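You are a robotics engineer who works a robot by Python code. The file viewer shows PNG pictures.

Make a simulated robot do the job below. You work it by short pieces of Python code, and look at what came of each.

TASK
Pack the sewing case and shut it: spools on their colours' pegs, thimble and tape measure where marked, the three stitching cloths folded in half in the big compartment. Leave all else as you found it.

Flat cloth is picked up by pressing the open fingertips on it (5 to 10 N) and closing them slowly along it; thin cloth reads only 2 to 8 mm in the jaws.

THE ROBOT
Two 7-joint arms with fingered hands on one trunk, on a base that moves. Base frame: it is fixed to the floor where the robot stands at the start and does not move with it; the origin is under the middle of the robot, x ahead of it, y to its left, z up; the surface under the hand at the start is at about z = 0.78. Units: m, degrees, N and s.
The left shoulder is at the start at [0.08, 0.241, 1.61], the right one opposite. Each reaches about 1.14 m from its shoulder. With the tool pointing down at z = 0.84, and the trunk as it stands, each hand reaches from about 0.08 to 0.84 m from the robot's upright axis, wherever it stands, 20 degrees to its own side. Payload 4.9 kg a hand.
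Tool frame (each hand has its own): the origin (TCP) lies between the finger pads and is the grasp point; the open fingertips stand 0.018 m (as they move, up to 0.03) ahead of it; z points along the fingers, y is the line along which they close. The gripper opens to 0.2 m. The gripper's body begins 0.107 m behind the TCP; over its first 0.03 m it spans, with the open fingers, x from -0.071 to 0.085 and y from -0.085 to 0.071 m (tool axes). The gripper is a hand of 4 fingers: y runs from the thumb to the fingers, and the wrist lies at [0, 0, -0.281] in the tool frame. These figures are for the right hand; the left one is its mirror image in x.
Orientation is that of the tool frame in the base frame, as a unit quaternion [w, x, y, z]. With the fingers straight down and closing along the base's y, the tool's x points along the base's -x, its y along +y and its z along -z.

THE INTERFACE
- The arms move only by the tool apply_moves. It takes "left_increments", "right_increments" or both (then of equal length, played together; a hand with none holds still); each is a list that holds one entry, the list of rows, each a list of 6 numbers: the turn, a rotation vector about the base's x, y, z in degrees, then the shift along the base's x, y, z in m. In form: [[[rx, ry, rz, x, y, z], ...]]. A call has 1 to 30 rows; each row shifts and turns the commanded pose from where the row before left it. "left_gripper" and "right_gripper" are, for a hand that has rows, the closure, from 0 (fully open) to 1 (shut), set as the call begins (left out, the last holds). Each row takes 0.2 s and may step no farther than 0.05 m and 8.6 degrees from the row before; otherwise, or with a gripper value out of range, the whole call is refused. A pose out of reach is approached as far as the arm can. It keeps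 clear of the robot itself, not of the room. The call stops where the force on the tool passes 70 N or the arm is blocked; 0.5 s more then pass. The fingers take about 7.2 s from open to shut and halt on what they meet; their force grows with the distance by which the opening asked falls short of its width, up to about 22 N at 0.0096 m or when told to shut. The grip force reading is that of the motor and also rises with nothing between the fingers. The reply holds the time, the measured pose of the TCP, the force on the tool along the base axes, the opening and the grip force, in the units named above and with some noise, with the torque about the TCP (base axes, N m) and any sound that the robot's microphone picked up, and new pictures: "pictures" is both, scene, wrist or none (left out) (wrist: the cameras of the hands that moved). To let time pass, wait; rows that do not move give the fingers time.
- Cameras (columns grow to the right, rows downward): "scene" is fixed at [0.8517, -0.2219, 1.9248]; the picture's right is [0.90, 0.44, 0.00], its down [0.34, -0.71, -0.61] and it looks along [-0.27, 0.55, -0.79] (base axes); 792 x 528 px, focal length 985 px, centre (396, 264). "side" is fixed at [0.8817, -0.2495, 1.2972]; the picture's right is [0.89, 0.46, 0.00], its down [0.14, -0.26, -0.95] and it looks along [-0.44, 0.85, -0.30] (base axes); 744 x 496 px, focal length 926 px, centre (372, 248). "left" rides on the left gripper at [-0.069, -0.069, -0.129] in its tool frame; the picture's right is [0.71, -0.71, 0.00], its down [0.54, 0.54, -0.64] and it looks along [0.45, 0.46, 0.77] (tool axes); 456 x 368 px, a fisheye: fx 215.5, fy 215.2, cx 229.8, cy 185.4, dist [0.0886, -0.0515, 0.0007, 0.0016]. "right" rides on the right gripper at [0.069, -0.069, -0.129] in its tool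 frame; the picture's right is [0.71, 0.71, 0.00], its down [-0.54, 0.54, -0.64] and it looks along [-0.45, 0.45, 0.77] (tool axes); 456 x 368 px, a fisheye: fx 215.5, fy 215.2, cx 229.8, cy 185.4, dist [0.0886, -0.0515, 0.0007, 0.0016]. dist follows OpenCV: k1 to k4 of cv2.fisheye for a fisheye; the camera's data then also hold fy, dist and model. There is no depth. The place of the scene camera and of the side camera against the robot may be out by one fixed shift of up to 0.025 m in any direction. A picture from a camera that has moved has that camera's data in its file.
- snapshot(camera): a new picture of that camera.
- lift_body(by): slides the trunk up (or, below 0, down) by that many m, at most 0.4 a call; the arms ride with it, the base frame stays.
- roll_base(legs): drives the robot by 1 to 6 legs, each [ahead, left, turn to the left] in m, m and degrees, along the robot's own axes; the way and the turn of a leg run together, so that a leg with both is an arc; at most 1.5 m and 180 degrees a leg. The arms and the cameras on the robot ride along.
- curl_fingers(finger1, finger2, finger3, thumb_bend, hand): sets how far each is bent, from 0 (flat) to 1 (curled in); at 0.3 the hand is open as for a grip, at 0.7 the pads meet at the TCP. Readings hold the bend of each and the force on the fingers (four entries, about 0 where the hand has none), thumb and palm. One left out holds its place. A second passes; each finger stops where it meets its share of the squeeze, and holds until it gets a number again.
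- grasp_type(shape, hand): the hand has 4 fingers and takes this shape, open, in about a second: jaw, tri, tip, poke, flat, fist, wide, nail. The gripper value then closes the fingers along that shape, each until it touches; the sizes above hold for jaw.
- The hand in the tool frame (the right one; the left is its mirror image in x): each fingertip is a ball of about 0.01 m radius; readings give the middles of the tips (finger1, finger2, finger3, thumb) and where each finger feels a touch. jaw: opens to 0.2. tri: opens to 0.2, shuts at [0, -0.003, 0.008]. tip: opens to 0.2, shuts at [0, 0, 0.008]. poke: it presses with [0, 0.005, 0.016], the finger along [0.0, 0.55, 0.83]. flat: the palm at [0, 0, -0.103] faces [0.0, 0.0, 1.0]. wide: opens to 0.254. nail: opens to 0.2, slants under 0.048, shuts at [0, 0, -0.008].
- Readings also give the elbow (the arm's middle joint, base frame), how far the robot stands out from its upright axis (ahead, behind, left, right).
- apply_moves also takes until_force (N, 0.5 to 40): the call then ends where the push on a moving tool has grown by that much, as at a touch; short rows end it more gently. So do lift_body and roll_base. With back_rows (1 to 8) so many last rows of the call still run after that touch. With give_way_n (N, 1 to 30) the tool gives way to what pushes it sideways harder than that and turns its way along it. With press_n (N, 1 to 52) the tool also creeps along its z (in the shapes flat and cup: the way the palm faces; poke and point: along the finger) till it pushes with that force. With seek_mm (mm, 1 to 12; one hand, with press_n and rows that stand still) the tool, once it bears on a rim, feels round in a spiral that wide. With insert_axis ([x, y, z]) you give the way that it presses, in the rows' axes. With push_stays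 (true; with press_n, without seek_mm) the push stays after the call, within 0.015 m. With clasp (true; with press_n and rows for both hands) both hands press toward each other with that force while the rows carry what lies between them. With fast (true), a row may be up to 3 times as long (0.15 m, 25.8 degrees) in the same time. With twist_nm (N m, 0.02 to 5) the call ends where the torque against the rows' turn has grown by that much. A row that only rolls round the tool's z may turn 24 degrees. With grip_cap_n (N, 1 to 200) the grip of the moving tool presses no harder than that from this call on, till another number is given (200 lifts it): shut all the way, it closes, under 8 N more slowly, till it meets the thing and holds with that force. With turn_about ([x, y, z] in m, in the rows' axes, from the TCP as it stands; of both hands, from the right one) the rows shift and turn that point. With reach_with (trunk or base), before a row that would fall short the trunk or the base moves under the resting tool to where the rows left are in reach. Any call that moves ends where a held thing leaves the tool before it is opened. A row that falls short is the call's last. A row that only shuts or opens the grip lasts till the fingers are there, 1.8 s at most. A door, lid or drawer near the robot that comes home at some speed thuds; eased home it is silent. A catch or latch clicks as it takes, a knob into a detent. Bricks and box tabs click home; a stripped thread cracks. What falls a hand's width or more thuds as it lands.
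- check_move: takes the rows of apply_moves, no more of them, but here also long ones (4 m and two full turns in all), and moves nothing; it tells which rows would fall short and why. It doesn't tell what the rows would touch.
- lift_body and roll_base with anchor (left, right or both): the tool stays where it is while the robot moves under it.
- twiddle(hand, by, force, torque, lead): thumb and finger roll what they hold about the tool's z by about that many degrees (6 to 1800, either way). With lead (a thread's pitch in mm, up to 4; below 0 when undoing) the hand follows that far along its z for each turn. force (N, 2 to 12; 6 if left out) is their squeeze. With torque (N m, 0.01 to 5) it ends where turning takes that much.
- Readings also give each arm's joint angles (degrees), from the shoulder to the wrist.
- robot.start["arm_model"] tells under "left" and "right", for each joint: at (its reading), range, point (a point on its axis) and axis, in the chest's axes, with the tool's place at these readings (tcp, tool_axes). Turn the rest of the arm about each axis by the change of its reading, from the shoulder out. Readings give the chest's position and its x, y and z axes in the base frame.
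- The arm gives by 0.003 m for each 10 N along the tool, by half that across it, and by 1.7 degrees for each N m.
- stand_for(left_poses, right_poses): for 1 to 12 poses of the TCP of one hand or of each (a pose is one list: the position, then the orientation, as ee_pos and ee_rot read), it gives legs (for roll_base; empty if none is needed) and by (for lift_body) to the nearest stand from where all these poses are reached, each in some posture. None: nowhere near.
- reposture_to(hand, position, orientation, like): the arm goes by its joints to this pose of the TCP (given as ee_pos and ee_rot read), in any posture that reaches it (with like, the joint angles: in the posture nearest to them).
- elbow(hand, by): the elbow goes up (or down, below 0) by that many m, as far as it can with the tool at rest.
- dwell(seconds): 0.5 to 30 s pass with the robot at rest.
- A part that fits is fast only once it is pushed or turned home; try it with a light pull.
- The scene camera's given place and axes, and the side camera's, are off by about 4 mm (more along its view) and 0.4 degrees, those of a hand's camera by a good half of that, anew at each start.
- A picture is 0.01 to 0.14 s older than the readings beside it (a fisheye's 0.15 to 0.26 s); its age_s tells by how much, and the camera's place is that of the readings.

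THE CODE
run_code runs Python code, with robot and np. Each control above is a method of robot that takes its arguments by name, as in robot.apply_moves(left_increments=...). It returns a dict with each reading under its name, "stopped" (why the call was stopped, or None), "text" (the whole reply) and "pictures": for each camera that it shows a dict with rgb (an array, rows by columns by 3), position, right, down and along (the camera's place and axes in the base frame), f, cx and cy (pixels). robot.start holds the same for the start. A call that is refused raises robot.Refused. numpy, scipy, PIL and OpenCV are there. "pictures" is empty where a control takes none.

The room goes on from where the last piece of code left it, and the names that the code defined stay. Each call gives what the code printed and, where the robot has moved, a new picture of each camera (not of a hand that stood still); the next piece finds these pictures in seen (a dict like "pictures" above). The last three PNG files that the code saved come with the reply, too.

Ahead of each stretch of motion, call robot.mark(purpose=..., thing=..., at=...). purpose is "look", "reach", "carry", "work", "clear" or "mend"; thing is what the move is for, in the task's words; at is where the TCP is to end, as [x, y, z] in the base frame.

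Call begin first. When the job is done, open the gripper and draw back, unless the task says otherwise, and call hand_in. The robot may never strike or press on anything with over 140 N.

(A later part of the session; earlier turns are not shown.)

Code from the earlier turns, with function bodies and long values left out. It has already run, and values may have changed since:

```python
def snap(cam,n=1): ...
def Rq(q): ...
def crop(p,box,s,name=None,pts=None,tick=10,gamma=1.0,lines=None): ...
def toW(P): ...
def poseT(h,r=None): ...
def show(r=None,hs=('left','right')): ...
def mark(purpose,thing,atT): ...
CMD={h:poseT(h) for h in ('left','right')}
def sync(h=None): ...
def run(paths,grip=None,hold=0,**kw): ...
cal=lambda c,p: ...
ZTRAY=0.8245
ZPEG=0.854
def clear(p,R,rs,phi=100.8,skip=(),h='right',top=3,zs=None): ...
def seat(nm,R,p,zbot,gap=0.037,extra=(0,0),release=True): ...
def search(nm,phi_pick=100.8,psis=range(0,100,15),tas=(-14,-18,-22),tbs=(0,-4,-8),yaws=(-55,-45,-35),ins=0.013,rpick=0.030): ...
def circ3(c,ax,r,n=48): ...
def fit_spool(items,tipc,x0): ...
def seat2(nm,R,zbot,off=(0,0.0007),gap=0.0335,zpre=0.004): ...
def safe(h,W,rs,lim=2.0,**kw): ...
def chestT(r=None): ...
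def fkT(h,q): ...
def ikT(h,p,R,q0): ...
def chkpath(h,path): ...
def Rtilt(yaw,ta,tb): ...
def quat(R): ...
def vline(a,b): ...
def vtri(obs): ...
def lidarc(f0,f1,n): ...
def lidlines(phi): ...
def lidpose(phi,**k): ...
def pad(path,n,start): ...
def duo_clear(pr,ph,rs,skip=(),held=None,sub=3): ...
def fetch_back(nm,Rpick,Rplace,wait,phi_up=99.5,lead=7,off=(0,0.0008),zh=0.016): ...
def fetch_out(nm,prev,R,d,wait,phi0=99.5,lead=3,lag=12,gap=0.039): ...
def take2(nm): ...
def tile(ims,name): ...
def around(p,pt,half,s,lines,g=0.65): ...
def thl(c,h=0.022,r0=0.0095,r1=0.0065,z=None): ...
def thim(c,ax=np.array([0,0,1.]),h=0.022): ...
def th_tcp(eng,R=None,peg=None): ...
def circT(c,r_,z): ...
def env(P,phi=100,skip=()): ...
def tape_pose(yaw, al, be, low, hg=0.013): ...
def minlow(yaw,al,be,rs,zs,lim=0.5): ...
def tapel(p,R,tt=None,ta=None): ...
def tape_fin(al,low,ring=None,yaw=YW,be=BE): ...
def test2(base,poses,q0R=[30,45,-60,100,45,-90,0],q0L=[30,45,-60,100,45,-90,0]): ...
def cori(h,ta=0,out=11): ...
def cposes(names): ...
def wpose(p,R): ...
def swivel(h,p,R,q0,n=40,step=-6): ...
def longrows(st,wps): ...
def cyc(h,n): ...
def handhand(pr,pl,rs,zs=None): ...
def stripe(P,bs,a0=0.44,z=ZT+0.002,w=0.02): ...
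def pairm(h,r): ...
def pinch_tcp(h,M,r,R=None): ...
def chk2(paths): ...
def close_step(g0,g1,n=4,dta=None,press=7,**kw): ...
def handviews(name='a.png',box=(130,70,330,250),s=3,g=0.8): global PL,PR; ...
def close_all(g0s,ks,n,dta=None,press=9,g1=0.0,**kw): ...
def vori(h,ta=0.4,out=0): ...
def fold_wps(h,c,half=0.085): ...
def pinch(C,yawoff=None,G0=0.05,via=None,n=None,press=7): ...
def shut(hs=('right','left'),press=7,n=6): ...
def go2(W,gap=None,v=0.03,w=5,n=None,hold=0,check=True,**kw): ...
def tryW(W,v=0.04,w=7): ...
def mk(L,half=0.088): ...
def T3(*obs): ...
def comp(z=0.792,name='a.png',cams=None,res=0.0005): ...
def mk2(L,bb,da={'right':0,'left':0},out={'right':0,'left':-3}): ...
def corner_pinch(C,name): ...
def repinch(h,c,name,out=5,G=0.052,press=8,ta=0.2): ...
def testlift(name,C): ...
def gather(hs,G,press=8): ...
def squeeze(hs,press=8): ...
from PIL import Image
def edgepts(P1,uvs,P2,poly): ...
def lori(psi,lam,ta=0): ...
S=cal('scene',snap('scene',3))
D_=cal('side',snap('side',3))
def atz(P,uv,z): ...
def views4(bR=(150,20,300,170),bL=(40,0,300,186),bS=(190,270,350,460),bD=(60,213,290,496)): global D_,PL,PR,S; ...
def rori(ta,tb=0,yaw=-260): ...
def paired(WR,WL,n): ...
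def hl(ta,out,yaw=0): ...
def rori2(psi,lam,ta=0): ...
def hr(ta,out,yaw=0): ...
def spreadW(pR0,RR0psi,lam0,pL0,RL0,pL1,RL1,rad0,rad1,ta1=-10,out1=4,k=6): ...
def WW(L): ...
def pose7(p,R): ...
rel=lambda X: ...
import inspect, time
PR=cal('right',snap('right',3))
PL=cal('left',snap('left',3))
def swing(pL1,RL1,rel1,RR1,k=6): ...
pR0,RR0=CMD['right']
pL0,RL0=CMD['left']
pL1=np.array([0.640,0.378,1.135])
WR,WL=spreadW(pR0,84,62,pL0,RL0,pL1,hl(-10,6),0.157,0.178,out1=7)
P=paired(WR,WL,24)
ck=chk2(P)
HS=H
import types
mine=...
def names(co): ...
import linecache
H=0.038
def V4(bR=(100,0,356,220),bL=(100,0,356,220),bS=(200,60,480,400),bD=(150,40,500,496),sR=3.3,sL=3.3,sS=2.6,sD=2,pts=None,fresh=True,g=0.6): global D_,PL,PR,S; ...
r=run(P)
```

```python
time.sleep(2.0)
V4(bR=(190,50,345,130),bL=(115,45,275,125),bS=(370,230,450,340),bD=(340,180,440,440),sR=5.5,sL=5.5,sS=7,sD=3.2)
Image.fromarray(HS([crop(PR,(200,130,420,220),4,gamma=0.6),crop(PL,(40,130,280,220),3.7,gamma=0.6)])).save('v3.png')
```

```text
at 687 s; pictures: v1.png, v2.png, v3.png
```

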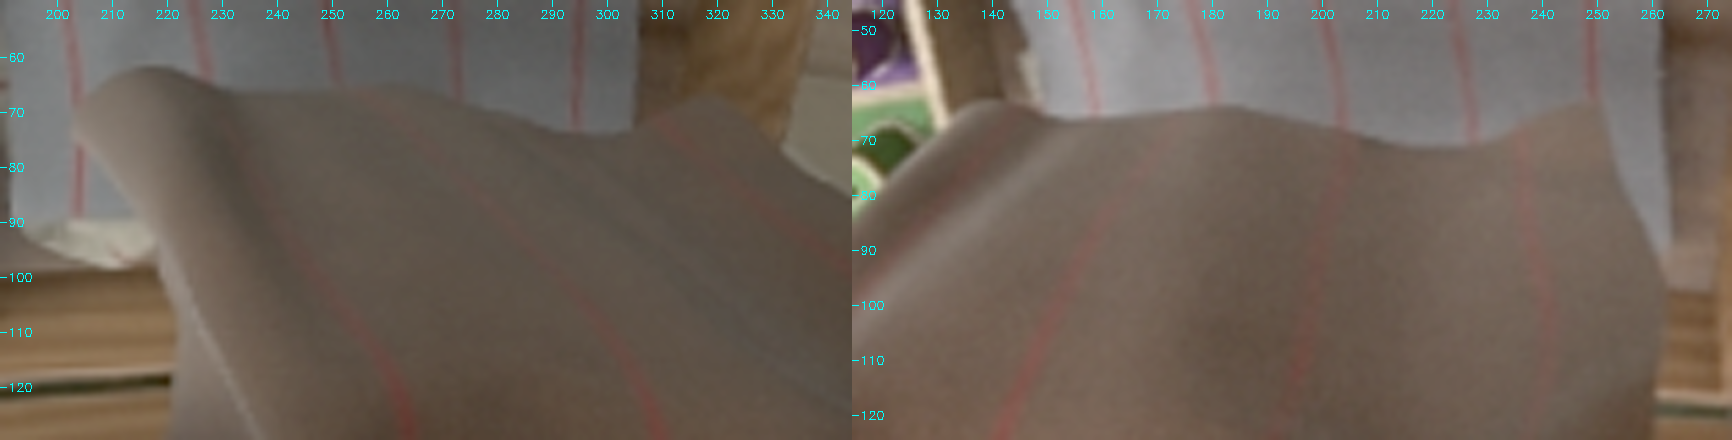

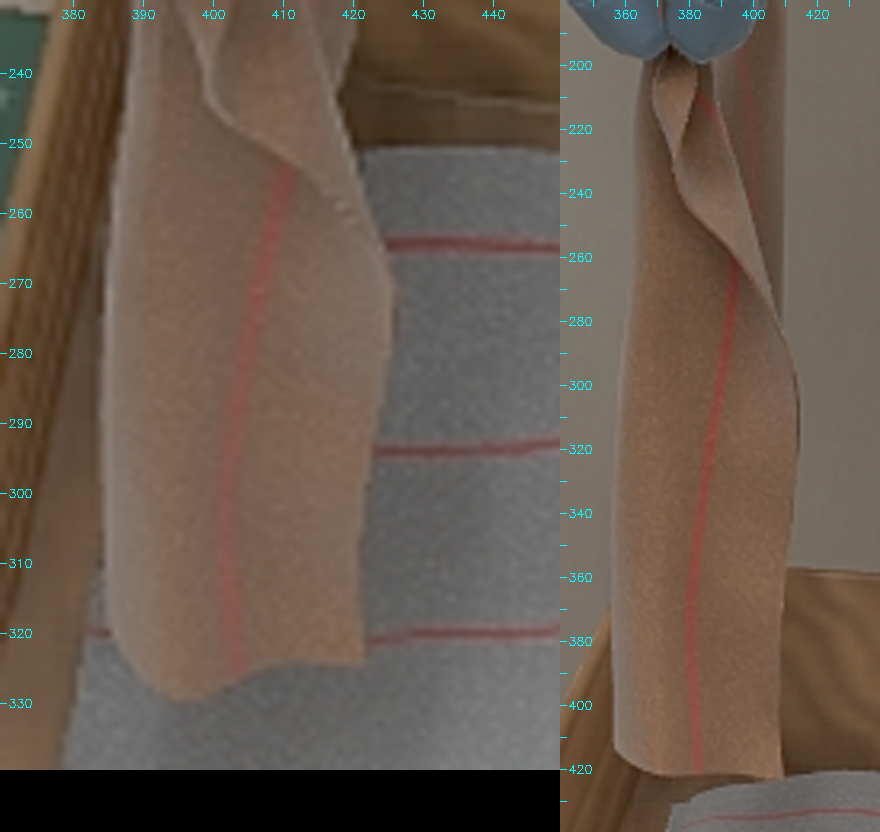

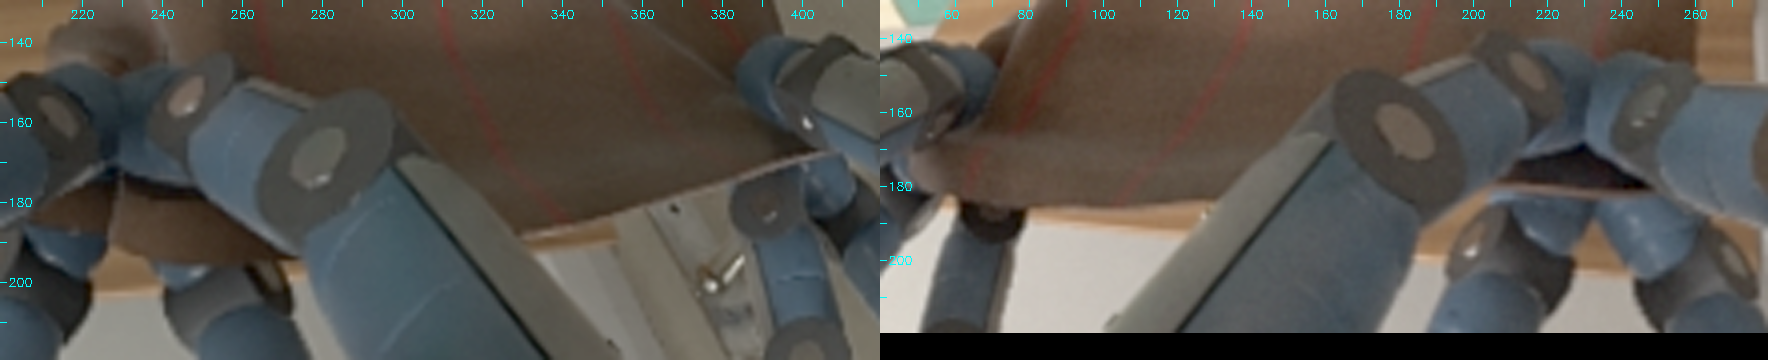

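```python
a1=T3((D_,(408.7,422.5)),(S,(421.8,324.3)),(PR,(203.3,74)))
a2=T3((D_,(382.7,421.3)),(S,(403.3,326.3)))
a3=T3((PR,(319.5,66.8)),(PL,(249.5,62)))
a4=T3((PR,(308,71.3)),(PL,(235.5,68.5)))
a5=T3((PR,(283,71.3)),(PL,(204.5,68.3)))
a6=T3((PR,(256.5,65.2)),(PL,(174,64.2)))
a7=T3((PR,(228,65)),(PL,(146,64.5)))
t1=T3((PR,(340,185)),(PL,(103,185.7)))
print(poseT('right')[0],poseT('left')[0])
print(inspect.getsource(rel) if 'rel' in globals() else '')
# earlier fold code for the gray cloth
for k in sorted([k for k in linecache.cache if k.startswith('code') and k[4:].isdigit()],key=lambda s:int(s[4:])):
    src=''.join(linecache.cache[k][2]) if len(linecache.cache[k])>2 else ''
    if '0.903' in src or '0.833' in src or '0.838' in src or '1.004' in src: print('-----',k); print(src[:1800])
```

```text
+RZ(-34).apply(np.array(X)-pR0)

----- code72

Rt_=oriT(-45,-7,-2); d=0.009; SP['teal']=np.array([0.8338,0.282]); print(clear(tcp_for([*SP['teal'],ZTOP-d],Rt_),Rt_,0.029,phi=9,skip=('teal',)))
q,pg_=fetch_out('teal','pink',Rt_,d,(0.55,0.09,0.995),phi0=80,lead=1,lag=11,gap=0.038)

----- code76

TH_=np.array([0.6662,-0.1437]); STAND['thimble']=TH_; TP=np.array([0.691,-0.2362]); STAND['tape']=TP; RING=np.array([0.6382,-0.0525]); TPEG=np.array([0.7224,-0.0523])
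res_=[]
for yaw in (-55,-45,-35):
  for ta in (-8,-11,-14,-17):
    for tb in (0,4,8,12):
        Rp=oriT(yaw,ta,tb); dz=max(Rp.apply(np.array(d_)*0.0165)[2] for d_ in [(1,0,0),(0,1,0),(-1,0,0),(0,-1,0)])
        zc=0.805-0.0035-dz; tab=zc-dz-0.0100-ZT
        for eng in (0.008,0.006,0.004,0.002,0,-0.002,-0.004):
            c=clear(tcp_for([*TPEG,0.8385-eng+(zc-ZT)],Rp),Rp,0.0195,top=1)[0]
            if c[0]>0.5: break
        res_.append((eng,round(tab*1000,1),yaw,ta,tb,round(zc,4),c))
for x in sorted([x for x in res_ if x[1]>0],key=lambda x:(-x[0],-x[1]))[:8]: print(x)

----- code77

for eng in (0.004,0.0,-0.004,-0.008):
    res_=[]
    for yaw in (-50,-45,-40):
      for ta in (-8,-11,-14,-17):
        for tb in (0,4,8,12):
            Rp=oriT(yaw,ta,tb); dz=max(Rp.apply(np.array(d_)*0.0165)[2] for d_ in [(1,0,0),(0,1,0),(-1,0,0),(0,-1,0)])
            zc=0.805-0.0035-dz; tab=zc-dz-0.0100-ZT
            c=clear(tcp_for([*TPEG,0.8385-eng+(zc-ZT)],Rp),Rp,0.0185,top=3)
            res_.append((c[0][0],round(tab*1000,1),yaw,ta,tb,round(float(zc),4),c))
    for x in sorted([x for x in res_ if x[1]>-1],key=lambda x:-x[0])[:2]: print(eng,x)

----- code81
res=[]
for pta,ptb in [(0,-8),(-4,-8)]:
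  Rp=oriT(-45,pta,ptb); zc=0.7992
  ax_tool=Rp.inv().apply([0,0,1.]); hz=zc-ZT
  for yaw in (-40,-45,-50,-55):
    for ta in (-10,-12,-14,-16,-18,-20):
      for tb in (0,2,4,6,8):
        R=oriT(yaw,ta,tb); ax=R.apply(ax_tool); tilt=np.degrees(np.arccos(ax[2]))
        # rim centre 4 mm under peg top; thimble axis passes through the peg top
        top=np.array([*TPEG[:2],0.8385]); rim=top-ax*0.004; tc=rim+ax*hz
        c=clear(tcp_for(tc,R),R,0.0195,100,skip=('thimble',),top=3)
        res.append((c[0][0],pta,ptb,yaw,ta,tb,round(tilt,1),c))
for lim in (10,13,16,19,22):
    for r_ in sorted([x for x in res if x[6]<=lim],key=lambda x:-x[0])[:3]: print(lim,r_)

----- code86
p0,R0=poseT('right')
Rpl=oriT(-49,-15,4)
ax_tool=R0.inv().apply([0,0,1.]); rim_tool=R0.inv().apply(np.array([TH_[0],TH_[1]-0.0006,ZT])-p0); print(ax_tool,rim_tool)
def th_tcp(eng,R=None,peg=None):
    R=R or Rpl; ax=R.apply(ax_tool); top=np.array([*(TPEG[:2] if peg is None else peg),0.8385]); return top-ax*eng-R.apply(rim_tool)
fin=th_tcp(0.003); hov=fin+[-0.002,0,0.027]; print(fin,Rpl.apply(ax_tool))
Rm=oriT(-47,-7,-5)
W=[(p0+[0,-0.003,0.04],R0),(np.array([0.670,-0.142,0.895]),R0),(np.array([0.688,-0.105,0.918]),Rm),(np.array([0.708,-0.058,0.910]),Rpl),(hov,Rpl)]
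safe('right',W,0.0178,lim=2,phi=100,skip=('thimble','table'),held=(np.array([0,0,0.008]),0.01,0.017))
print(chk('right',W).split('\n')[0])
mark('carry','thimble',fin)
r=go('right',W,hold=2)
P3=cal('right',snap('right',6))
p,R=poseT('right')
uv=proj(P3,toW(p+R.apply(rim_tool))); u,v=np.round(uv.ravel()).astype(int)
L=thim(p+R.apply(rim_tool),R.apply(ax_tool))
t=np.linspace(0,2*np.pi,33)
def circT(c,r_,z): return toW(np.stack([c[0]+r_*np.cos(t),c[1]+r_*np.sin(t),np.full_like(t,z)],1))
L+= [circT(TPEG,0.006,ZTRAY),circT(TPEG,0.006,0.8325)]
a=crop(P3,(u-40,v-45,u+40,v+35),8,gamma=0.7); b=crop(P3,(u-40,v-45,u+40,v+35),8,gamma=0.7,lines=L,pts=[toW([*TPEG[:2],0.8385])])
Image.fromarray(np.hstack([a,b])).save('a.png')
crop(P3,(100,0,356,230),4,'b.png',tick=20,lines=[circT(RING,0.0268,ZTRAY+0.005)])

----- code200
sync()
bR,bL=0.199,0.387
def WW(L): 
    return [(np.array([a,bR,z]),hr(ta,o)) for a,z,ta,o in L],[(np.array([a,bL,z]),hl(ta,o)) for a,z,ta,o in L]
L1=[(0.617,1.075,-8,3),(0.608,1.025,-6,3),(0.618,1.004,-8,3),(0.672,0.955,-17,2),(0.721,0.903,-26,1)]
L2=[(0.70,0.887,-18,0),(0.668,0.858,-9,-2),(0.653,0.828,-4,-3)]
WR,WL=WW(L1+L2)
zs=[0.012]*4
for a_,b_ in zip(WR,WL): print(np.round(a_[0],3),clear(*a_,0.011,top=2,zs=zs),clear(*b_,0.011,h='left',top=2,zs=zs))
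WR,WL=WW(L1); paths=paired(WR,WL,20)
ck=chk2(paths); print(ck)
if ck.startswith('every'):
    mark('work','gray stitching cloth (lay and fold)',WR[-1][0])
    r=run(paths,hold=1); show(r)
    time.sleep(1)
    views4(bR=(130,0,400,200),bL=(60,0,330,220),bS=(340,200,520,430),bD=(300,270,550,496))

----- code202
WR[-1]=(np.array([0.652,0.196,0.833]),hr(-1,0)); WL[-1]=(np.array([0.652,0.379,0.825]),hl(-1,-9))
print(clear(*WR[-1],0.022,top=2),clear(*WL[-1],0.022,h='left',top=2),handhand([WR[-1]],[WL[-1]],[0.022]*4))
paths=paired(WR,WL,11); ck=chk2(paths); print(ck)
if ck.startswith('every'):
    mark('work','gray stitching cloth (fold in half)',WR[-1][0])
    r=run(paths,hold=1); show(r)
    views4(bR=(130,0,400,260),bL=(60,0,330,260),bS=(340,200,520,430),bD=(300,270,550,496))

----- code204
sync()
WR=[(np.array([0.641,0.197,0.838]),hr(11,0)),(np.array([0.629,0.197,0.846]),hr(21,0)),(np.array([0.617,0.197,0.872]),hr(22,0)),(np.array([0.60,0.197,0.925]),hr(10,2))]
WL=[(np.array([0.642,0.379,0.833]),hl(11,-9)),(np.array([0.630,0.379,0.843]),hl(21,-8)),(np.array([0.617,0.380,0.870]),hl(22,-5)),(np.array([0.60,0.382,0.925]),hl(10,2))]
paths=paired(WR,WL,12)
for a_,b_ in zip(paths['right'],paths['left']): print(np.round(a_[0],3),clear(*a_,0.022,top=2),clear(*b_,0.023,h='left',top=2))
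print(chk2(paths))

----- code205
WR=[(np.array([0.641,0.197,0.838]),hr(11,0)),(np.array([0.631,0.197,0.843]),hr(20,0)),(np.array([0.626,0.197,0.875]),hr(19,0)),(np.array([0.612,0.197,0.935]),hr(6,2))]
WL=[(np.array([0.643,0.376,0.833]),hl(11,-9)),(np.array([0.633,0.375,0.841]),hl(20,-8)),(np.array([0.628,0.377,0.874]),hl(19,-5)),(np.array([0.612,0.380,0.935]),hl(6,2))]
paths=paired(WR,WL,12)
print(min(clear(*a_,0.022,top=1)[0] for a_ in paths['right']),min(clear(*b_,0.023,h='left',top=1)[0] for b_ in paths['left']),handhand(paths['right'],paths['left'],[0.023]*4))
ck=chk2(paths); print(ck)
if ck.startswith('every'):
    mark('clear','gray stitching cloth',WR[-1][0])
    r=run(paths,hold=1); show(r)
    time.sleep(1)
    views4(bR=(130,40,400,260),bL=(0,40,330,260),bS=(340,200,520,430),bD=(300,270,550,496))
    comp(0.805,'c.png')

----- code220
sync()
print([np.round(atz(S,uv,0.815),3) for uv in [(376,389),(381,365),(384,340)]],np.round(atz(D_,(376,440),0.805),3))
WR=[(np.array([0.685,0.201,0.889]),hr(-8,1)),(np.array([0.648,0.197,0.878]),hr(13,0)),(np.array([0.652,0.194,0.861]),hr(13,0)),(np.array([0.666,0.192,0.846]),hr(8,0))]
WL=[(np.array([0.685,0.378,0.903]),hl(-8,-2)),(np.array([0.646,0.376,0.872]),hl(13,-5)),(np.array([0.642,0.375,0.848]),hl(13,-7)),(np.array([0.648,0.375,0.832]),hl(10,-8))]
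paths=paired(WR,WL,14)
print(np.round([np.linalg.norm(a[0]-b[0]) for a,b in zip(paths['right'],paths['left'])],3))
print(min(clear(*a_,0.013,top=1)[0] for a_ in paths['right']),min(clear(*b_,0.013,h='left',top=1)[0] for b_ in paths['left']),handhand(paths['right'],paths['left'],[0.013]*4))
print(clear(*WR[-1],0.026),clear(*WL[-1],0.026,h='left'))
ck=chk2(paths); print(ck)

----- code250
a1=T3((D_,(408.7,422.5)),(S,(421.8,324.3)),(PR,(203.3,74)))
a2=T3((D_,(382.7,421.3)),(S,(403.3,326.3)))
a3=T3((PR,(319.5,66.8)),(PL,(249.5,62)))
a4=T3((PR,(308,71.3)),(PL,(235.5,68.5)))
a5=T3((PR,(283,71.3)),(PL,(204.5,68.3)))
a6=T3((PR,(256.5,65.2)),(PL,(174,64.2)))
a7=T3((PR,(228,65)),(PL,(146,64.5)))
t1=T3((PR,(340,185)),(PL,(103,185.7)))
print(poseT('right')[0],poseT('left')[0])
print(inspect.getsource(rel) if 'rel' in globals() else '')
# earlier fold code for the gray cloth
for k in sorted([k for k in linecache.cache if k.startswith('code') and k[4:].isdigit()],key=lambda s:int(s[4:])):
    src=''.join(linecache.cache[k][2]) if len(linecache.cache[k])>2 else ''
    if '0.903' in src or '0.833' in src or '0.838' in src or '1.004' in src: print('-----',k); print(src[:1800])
at 687 s; pictures: none, as the robot has not moved
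```

```python
for n_,v in zip('a1 a2 a3 a4 a5 a6 a7 t1'.split(),(a1,a2,a3,a4,a5,a6,a7,t1)): print(n_,np.round(v,4))
print(poseT('right')[0],poseT('left')[0])
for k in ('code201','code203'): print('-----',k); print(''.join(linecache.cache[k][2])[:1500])
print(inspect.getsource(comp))
```

```text
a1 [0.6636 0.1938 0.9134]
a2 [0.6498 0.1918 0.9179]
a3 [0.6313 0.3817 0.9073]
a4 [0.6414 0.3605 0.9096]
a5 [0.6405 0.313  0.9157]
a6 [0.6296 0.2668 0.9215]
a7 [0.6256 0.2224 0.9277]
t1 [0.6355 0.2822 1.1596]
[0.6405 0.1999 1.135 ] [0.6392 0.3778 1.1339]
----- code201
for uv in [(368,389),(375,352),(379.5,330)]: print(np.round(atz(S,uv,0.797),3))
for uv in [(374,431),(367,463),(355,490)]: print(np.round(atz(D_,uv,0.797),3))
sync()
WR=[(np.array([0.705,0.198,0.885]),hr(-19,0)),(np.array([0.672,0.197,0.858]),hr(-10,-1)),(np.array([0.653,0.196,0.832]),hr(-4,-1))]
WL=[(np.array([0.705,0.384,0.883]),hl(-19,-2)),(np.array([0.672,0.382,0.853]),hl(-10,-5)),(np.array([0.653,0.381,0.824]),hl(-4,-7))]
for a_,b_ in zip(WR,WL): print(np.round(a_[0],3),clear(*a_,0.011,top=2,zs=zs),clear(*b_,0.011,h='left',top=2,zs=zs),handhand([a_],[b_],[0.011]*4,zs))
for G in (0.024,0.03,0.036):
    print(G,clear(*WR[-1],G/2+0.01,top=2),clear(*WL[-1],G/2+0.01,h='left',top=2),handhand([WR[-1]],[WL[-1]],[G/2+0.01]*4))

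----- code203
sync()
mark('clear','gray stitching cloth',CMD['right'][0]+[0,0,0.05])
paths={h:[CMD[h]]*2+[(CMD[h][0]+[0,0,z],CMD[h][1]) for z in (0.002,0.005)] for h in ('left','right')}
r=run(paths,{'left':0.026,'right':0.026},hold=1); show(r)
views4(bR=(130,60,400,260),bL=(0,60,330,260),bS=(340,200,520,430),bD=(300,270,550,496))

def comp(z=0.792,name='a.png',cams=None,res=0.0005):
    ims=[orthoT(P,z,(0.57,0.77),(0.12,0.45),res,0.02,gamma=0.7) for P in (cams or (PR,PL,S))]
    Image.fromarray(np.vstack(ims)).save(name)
at 687 s; pictures: none, as the robot has not moved
```

```python
sync()
for oR,oL,w in [(-8,0,0.184),(-12,4,0.184),(-16,8,0.184),(-20,12,0.184),(-12,0,0.186)]:
    WR=[(np.array([0.620,0.386-w,1.095]),hr(-8,oR))]; WL=[(np.array([0.620,0.386,1.098]),hl(-8,oL))]
    P=paired(WR,WL,9); print(oR,oL,chk2(P)[:200],handhand(P['right'],P['left'],[0.012]*4))
print(robot.start['arm_model']['right']['range'])
```

```text
-8 0 every row is in reach 30.3
-12 4 every row is in reach 32.8
-16 8 every row is in reach 34.6
-20 12 every row is in reach 34.3
-12 0 every row is in reach 25.5
[[-107.0, 107.0], [-66.0, 124.0], [-147.0, 147.0], [2.0, 147.0], [-164.0, 164.0], [-115.0, 115.0], [-172.0, 172.0]]
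at 688 s; pictures: scene, side
```

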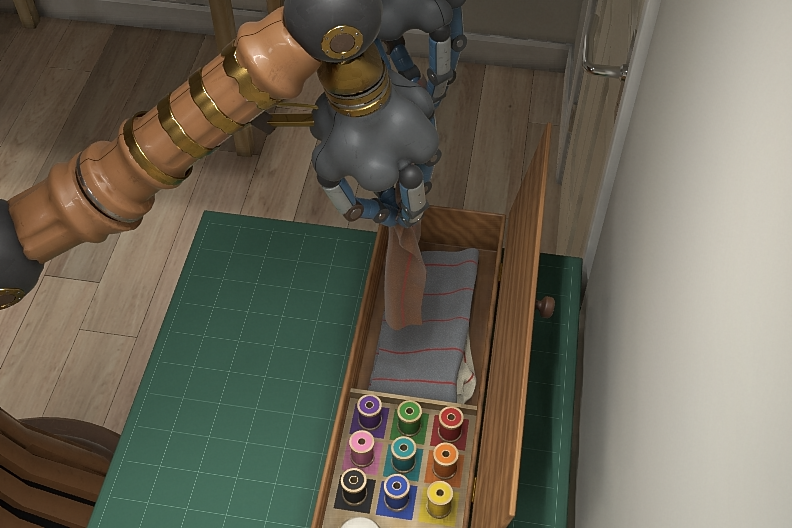

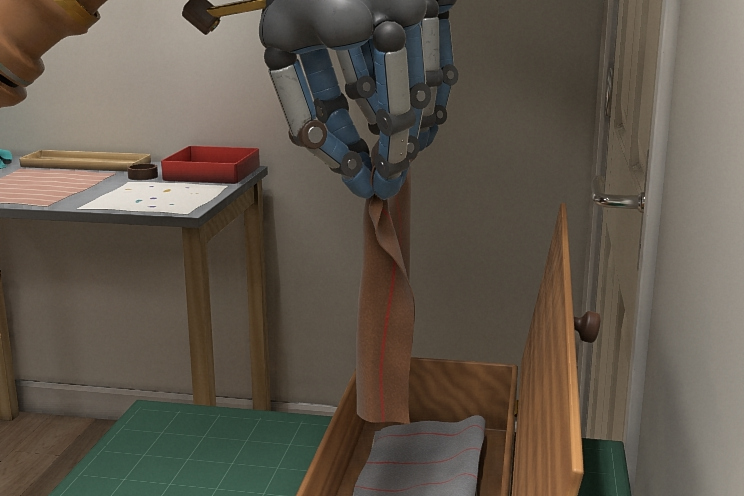

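```python
WR=[(np.array([0.621,0.204,1.093]),hr(-8,-16,-6))]; WL=[(np.array([0.621,0.386,1.097]),hl(-8,7))]
P=paired(WR,WL,10); ck=chk2(P); print(ck,handhand(P['right'],P['left'],[0.012]*4)); assert ck.startswith('every')
mark('work','brown stitching cloth (lay it in the big compartment)',WR[-1][0])
r=run(P); show(r)
time.sleep(2.5)
V4(bR=(130,20,400,200),bL=(60,20,330,200),bS=(330,120,500,380),bD=(300,150,520,496),sR=3.2,sL=3.2,sS=3.4,sD=2.6)
```

```text
every row is in reach 30.5
t 690.8 stopped None base [-0.0014, 0.0102, 22.6] chest z 1.5305 
  left [0.6204 0.3859 1.0971] zax [ 0.143 -0.118 -0.983] F [-0.6 -0.6 -0.2] gap 0.0 gf 21.7 ff [0.1, 0.1, 0.0, 0.0, 0.0, 0.0] q [  57.   98. -118.  109.   87.  -51.    1.] elb [0.29 0.64 1.58]
  right [0.6205 0.2046 1.0932] zax [ 0.139 -0.273 -0.952] F [-2.3 -1.  -0.6] gap 0.0 gf 21.8 ff [0.0, 0.0, 0.1, 0.1, 0.0, 0.0] q [ -60.   41.   32.   82.  -42. -116.  -17.] elb [0.25 0.06 1.22]
at 698 s; pictures: scene, right, left, side, v1.png, v2.png
```

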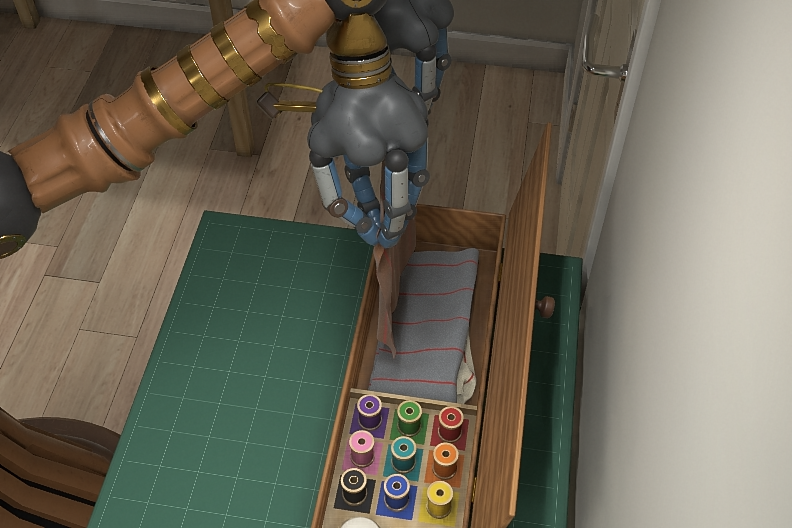

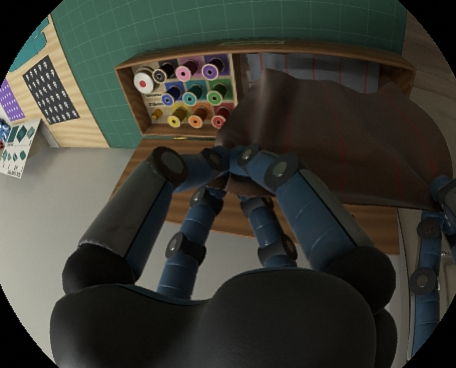

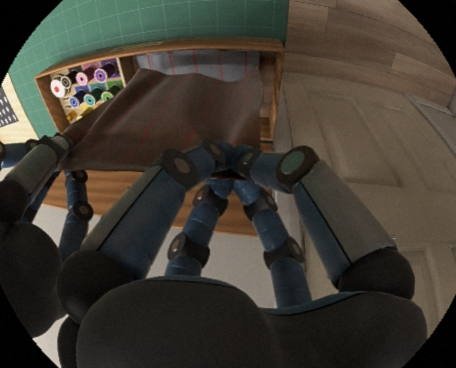

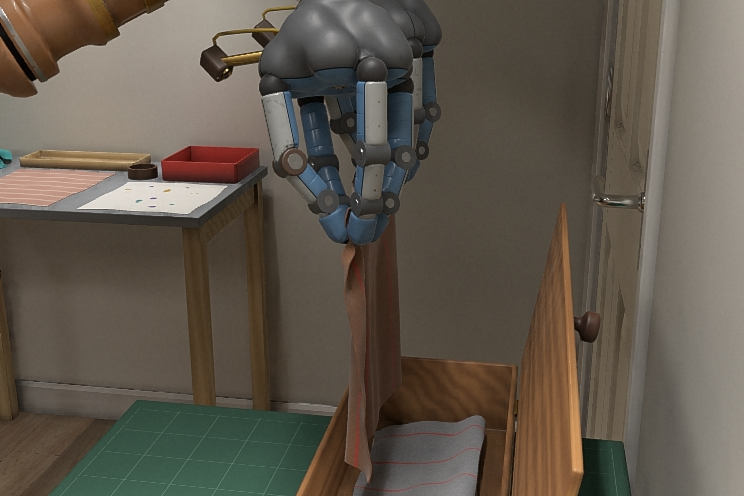

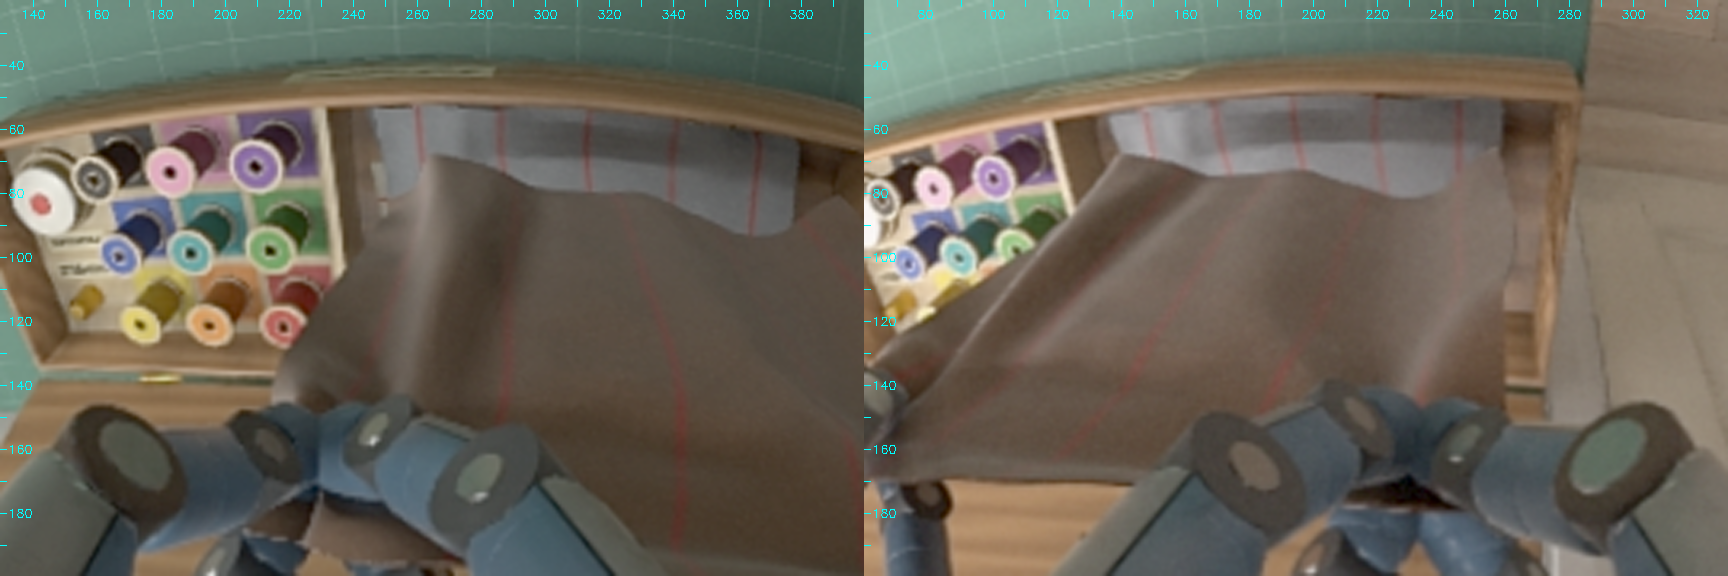

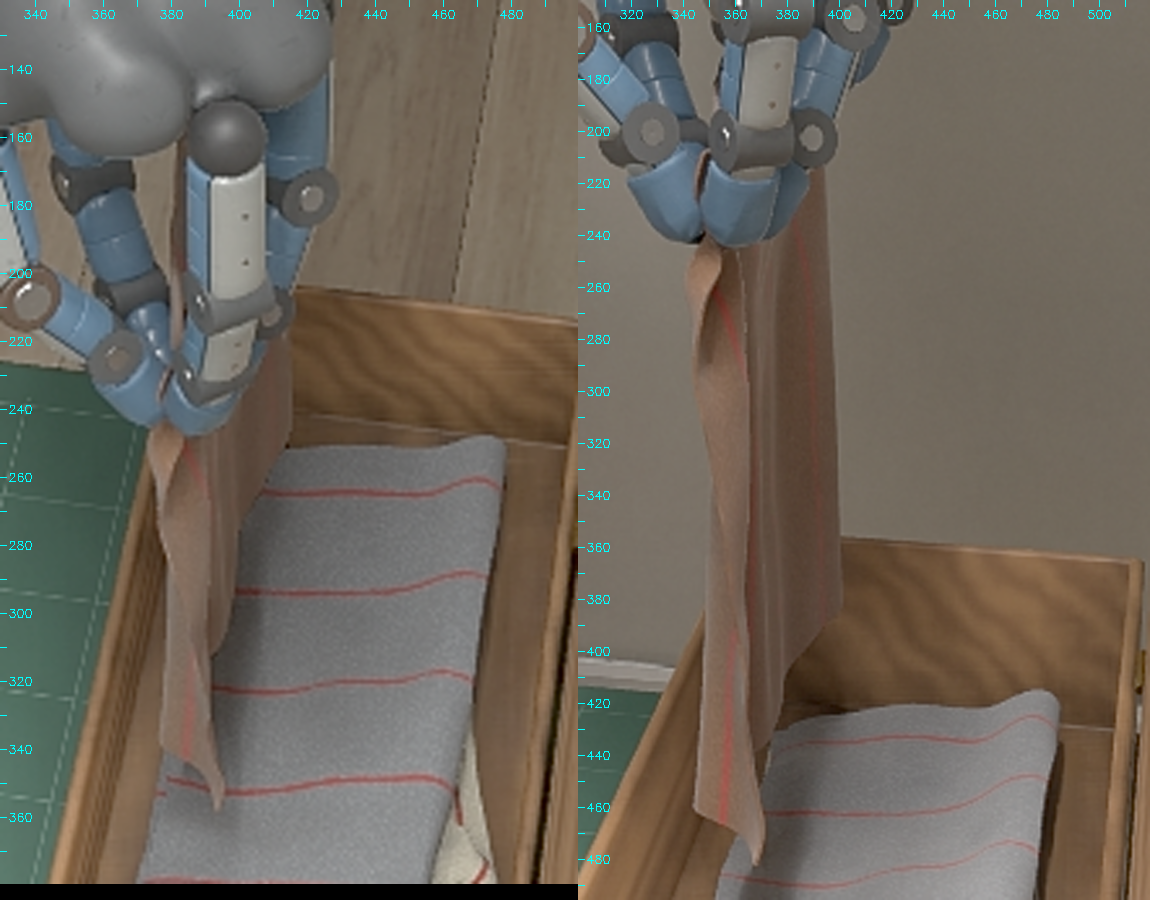

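```python
a1=T3((D_,(368,482.3)),(S,(394,358.3)))
a2=T3((D_,(355,466)),(S,(384.7,343)))
a3=T3((PR,(392,80.7)),(PL,(257,65.5)))
a4=T3((PR,(264,67.5)),(PL,(142,67.5)))
a5=T3((PR,(324,80)),(PL,(184,73.5)))
a6=T3((PR,(366,93)),(PL,(233,81.5)))
sync()
bR,bL=0.202,0.386
L1=[(0.611,1.037,-6,-14,5),(0.621,1.015,-8,-13,4),(0.674,0.965,-17,-11,2),(0.721,0.912,-26,-9,0)]
WR=[(np.array([a,bR,z-0.002]),hr(ta,oR,-4)) for a,z,ta,oR,oL in L1]; WL=[(np.array([a,bL,z+0.002]),hl(ta,oL)) for a,z,ta,oR,oL in L1]
for a_,b_ in zip(WR,WL): print(np.round(a_[0],3),clear(*a_,0.011,top=2),clear(*b_,0.011,h='left',top=2),handhand([a_],[b_],[0.011]*4))
P=paired(WR,WL,19); print(chk2(P))
```

```text
[0.6404 0.1751 0.868 ] [[ 0.4 -0. ]
 [-0.3  0. ]]
[0.6254 0.1937 0.8712] [[ 0.4 -0. ]
 [-0.3  0. ]]
[0.6101 0.3983 0.8735] [[ 0.1 -0.4]
 [-0.   0.4]]
[0.6165 0.1987 0.8563] [[ 0.  -0.7]
 [ 0.   0.6]]
[0.6181 0.2893 0.8948] [[ 0.  -0.4]
 [-0.   0.3]]
[0.6394 0.3615 0.8715] [[ 0.  -0.2]
 [-0.   0.2]]
[0.611 0.202 1.035] [(134.9, 'lid', 1, -0.046), (147.0, 'front', 0, 0.008)] [(139.4, 'lid', 2, -0.046), (152.0, 'front', 3, 0.008)] 32.6
[0.621 0.202 1.013] [(123.2, 'lid', 1, -0.046), (126.5, 'front', 0, 0.008)] [(127.6, 'lid', 2, -0.046), (131.3, 'front', 3, 0.008)] 31.6
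[0.674 0.202 0.963] [(71.1, 'lid', 1, -0.046), (88.7, 'knob', 2, -0.046)] [(75.7, 'lid', 2, -0.011), (85.5, 'lwall', 3, 0.008)] 30.1
[0.721 0.202 0.91 ] [(20.6, 'lid', 1, -0.011), (32.4, 'back', 1, 0.008)] [(23.6, 'lid', 1, -0.011), (37.0, 'back', 1, 0.008)] 29.1
every row is in reach
at 702 s; pictures: scene, side
```

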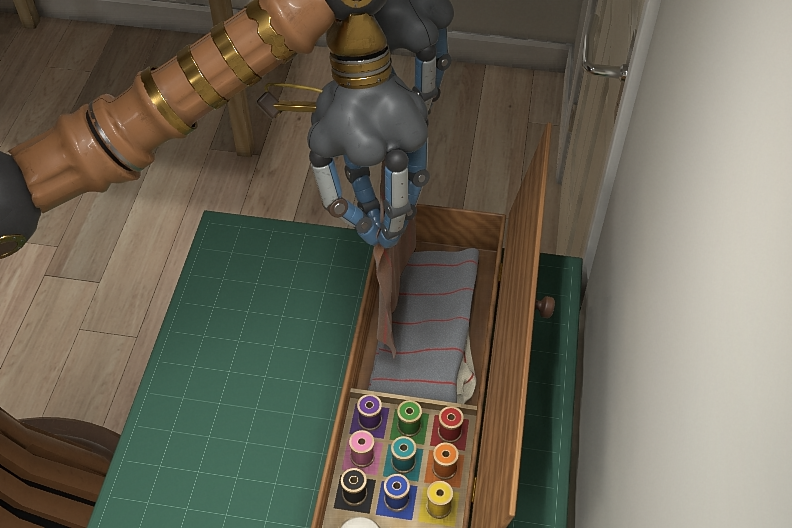

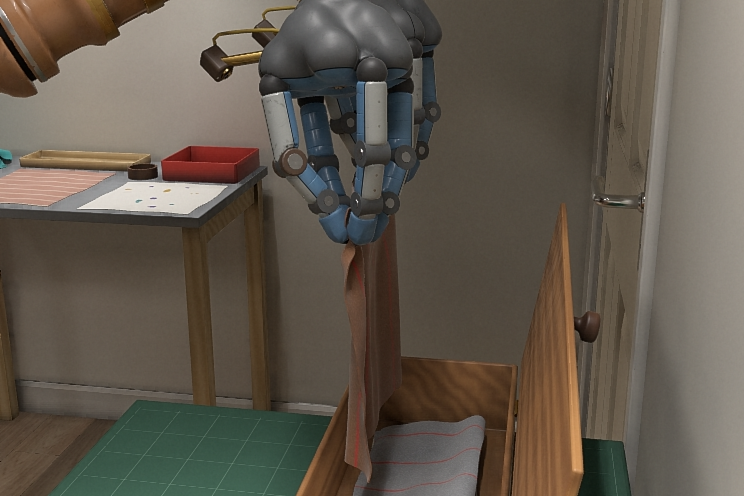

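```python
L1=[(0.609,1.039,-6,-14,5),(0.619,1.017,-8,-13,4),(0.673,0.969,-17,-11,2),(0.721,0.917,-26,-9,0)]
WR=[(np.array([a,bR,z]),hr(ta,oR,-4)) for a,z,ta,oR,oL in L1]; WL=[(np.array([a,bL,z]),hl(ta,oL)) for a,z,ta,oR,oL in L1]
P=paired(WR,WL,20); ck=chk2(P); print(ck); assert ck.startswith('every')
mark('work','brown stitching cloth (lay and fold)',WR[-1][0])
r=run(P,hold=1); show(r)
time.sleep(1)
V4(bR=(150,0,440,200),bL=(40,0,330,220),bS=(340,200,520,430),bD=(300,270,550,496),sR=3,sL=3,sS=4,sD=3.6)
```

```text
every row is in reach
t 708.4 stopped None base [-0.0014, 0.0103, 22.6] chest z 1.5308 
  left [0.7217 0.3857 0.9171] zax [ 0.436 -0.006 -0.9  ] F [-0.5 -2.6  1. ] gap 0.0 gf 21.9 ff [0.1, 0.0, 0.0, 0.0, 0.1, 0.0] q [  49.   78. -125.   91.   46.  -40.   20.] elb [0.33 0.59 1.41]
  right [0.7207 0.2021 0.9167] zax [ 0.436 -0.152 -0.887] F [-1.8  1.5 -1. ] gap 0.0 gf 22.0 ff [0.0, 0.1, 0.0, 0.0, 0.0, 0.0] q [-59.  34.  39.  67. -42. -76.  -9.] elb [0.24 0.02 1.18]
at 709 s; pictures: scene, right, left, side, v1.png, v2.png
```

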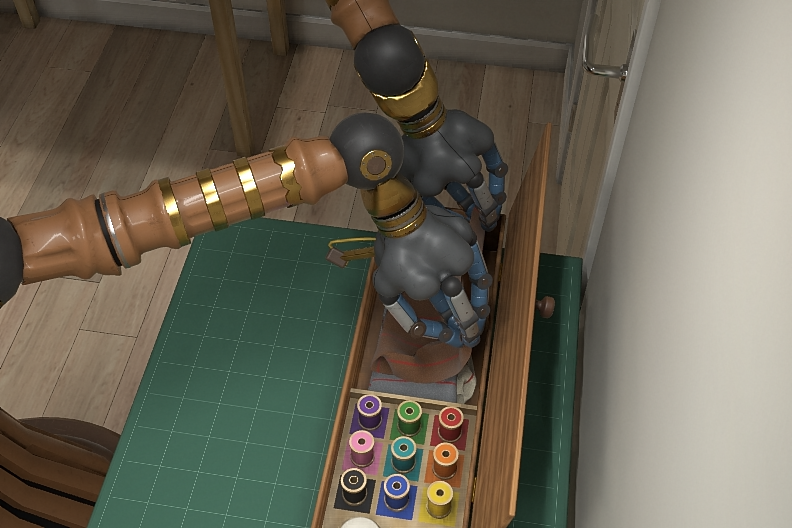

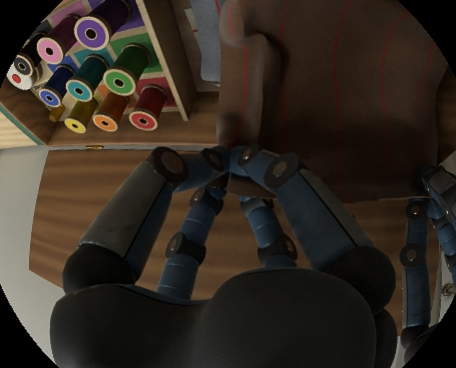

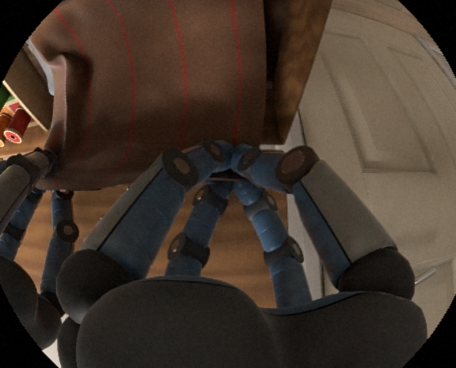

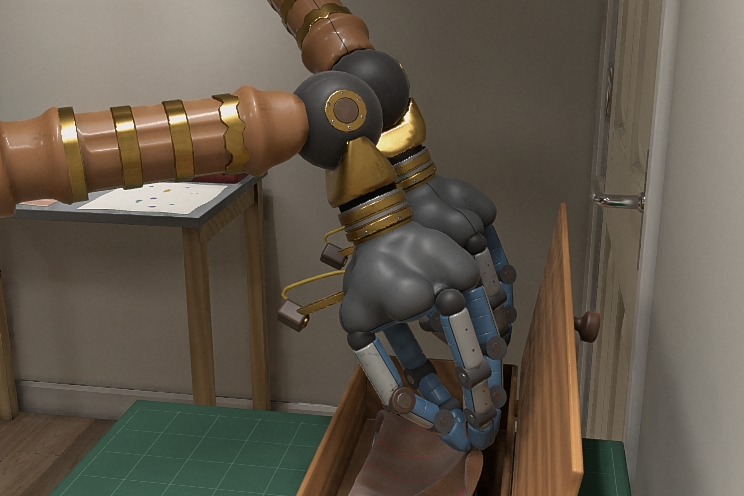

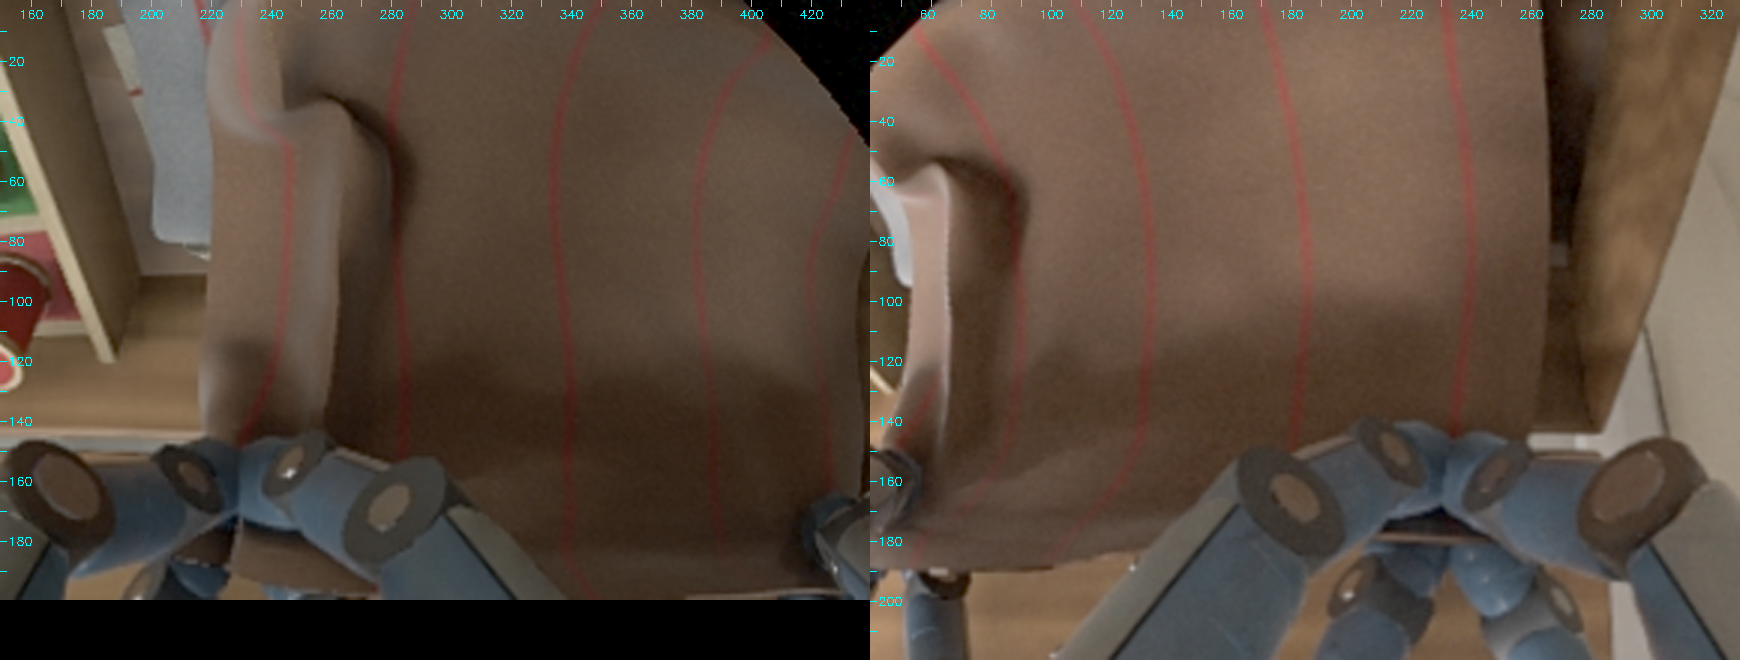

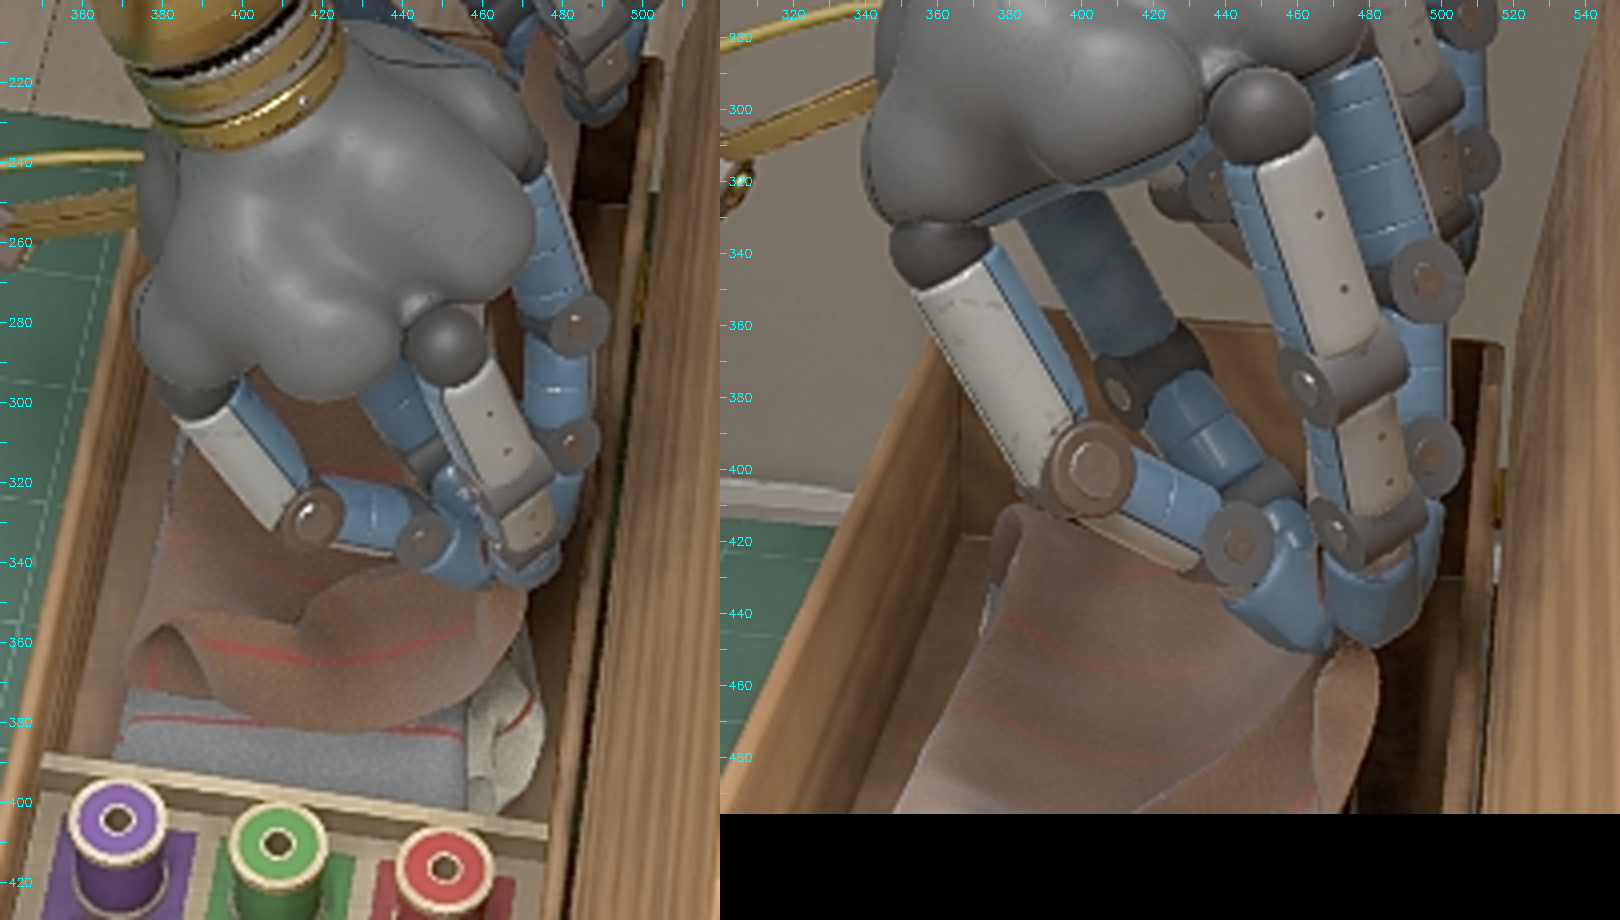

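```python
S=cal('scene',snap('scene',6)); PR=cal('right',snap('right',4))
crop(S,(355,320,485,410),11,'v1.png',gamma=0.7)
for uv in [(371.5,366),(381,356),(390,373),(378,371),(400,378),(420,382),(440,378)]: print(uv,np.round(atz(S,uv,0.812),3))
```

```text
(371.5, 366) [0.608 0.193 0.812]
(381, 356) [0.617 0.21  0.812]
(390, 373) [0.633 0.186 0.812]
(378, 371) [0.617 0.187 0.812]
(400, 378) [0.648 0.181 0.812]
(420, 382) [0.674 0.179 0.812]
(440, 378) [0.699 0.19  0.812]
at 709 s; pictures: v1.png
```

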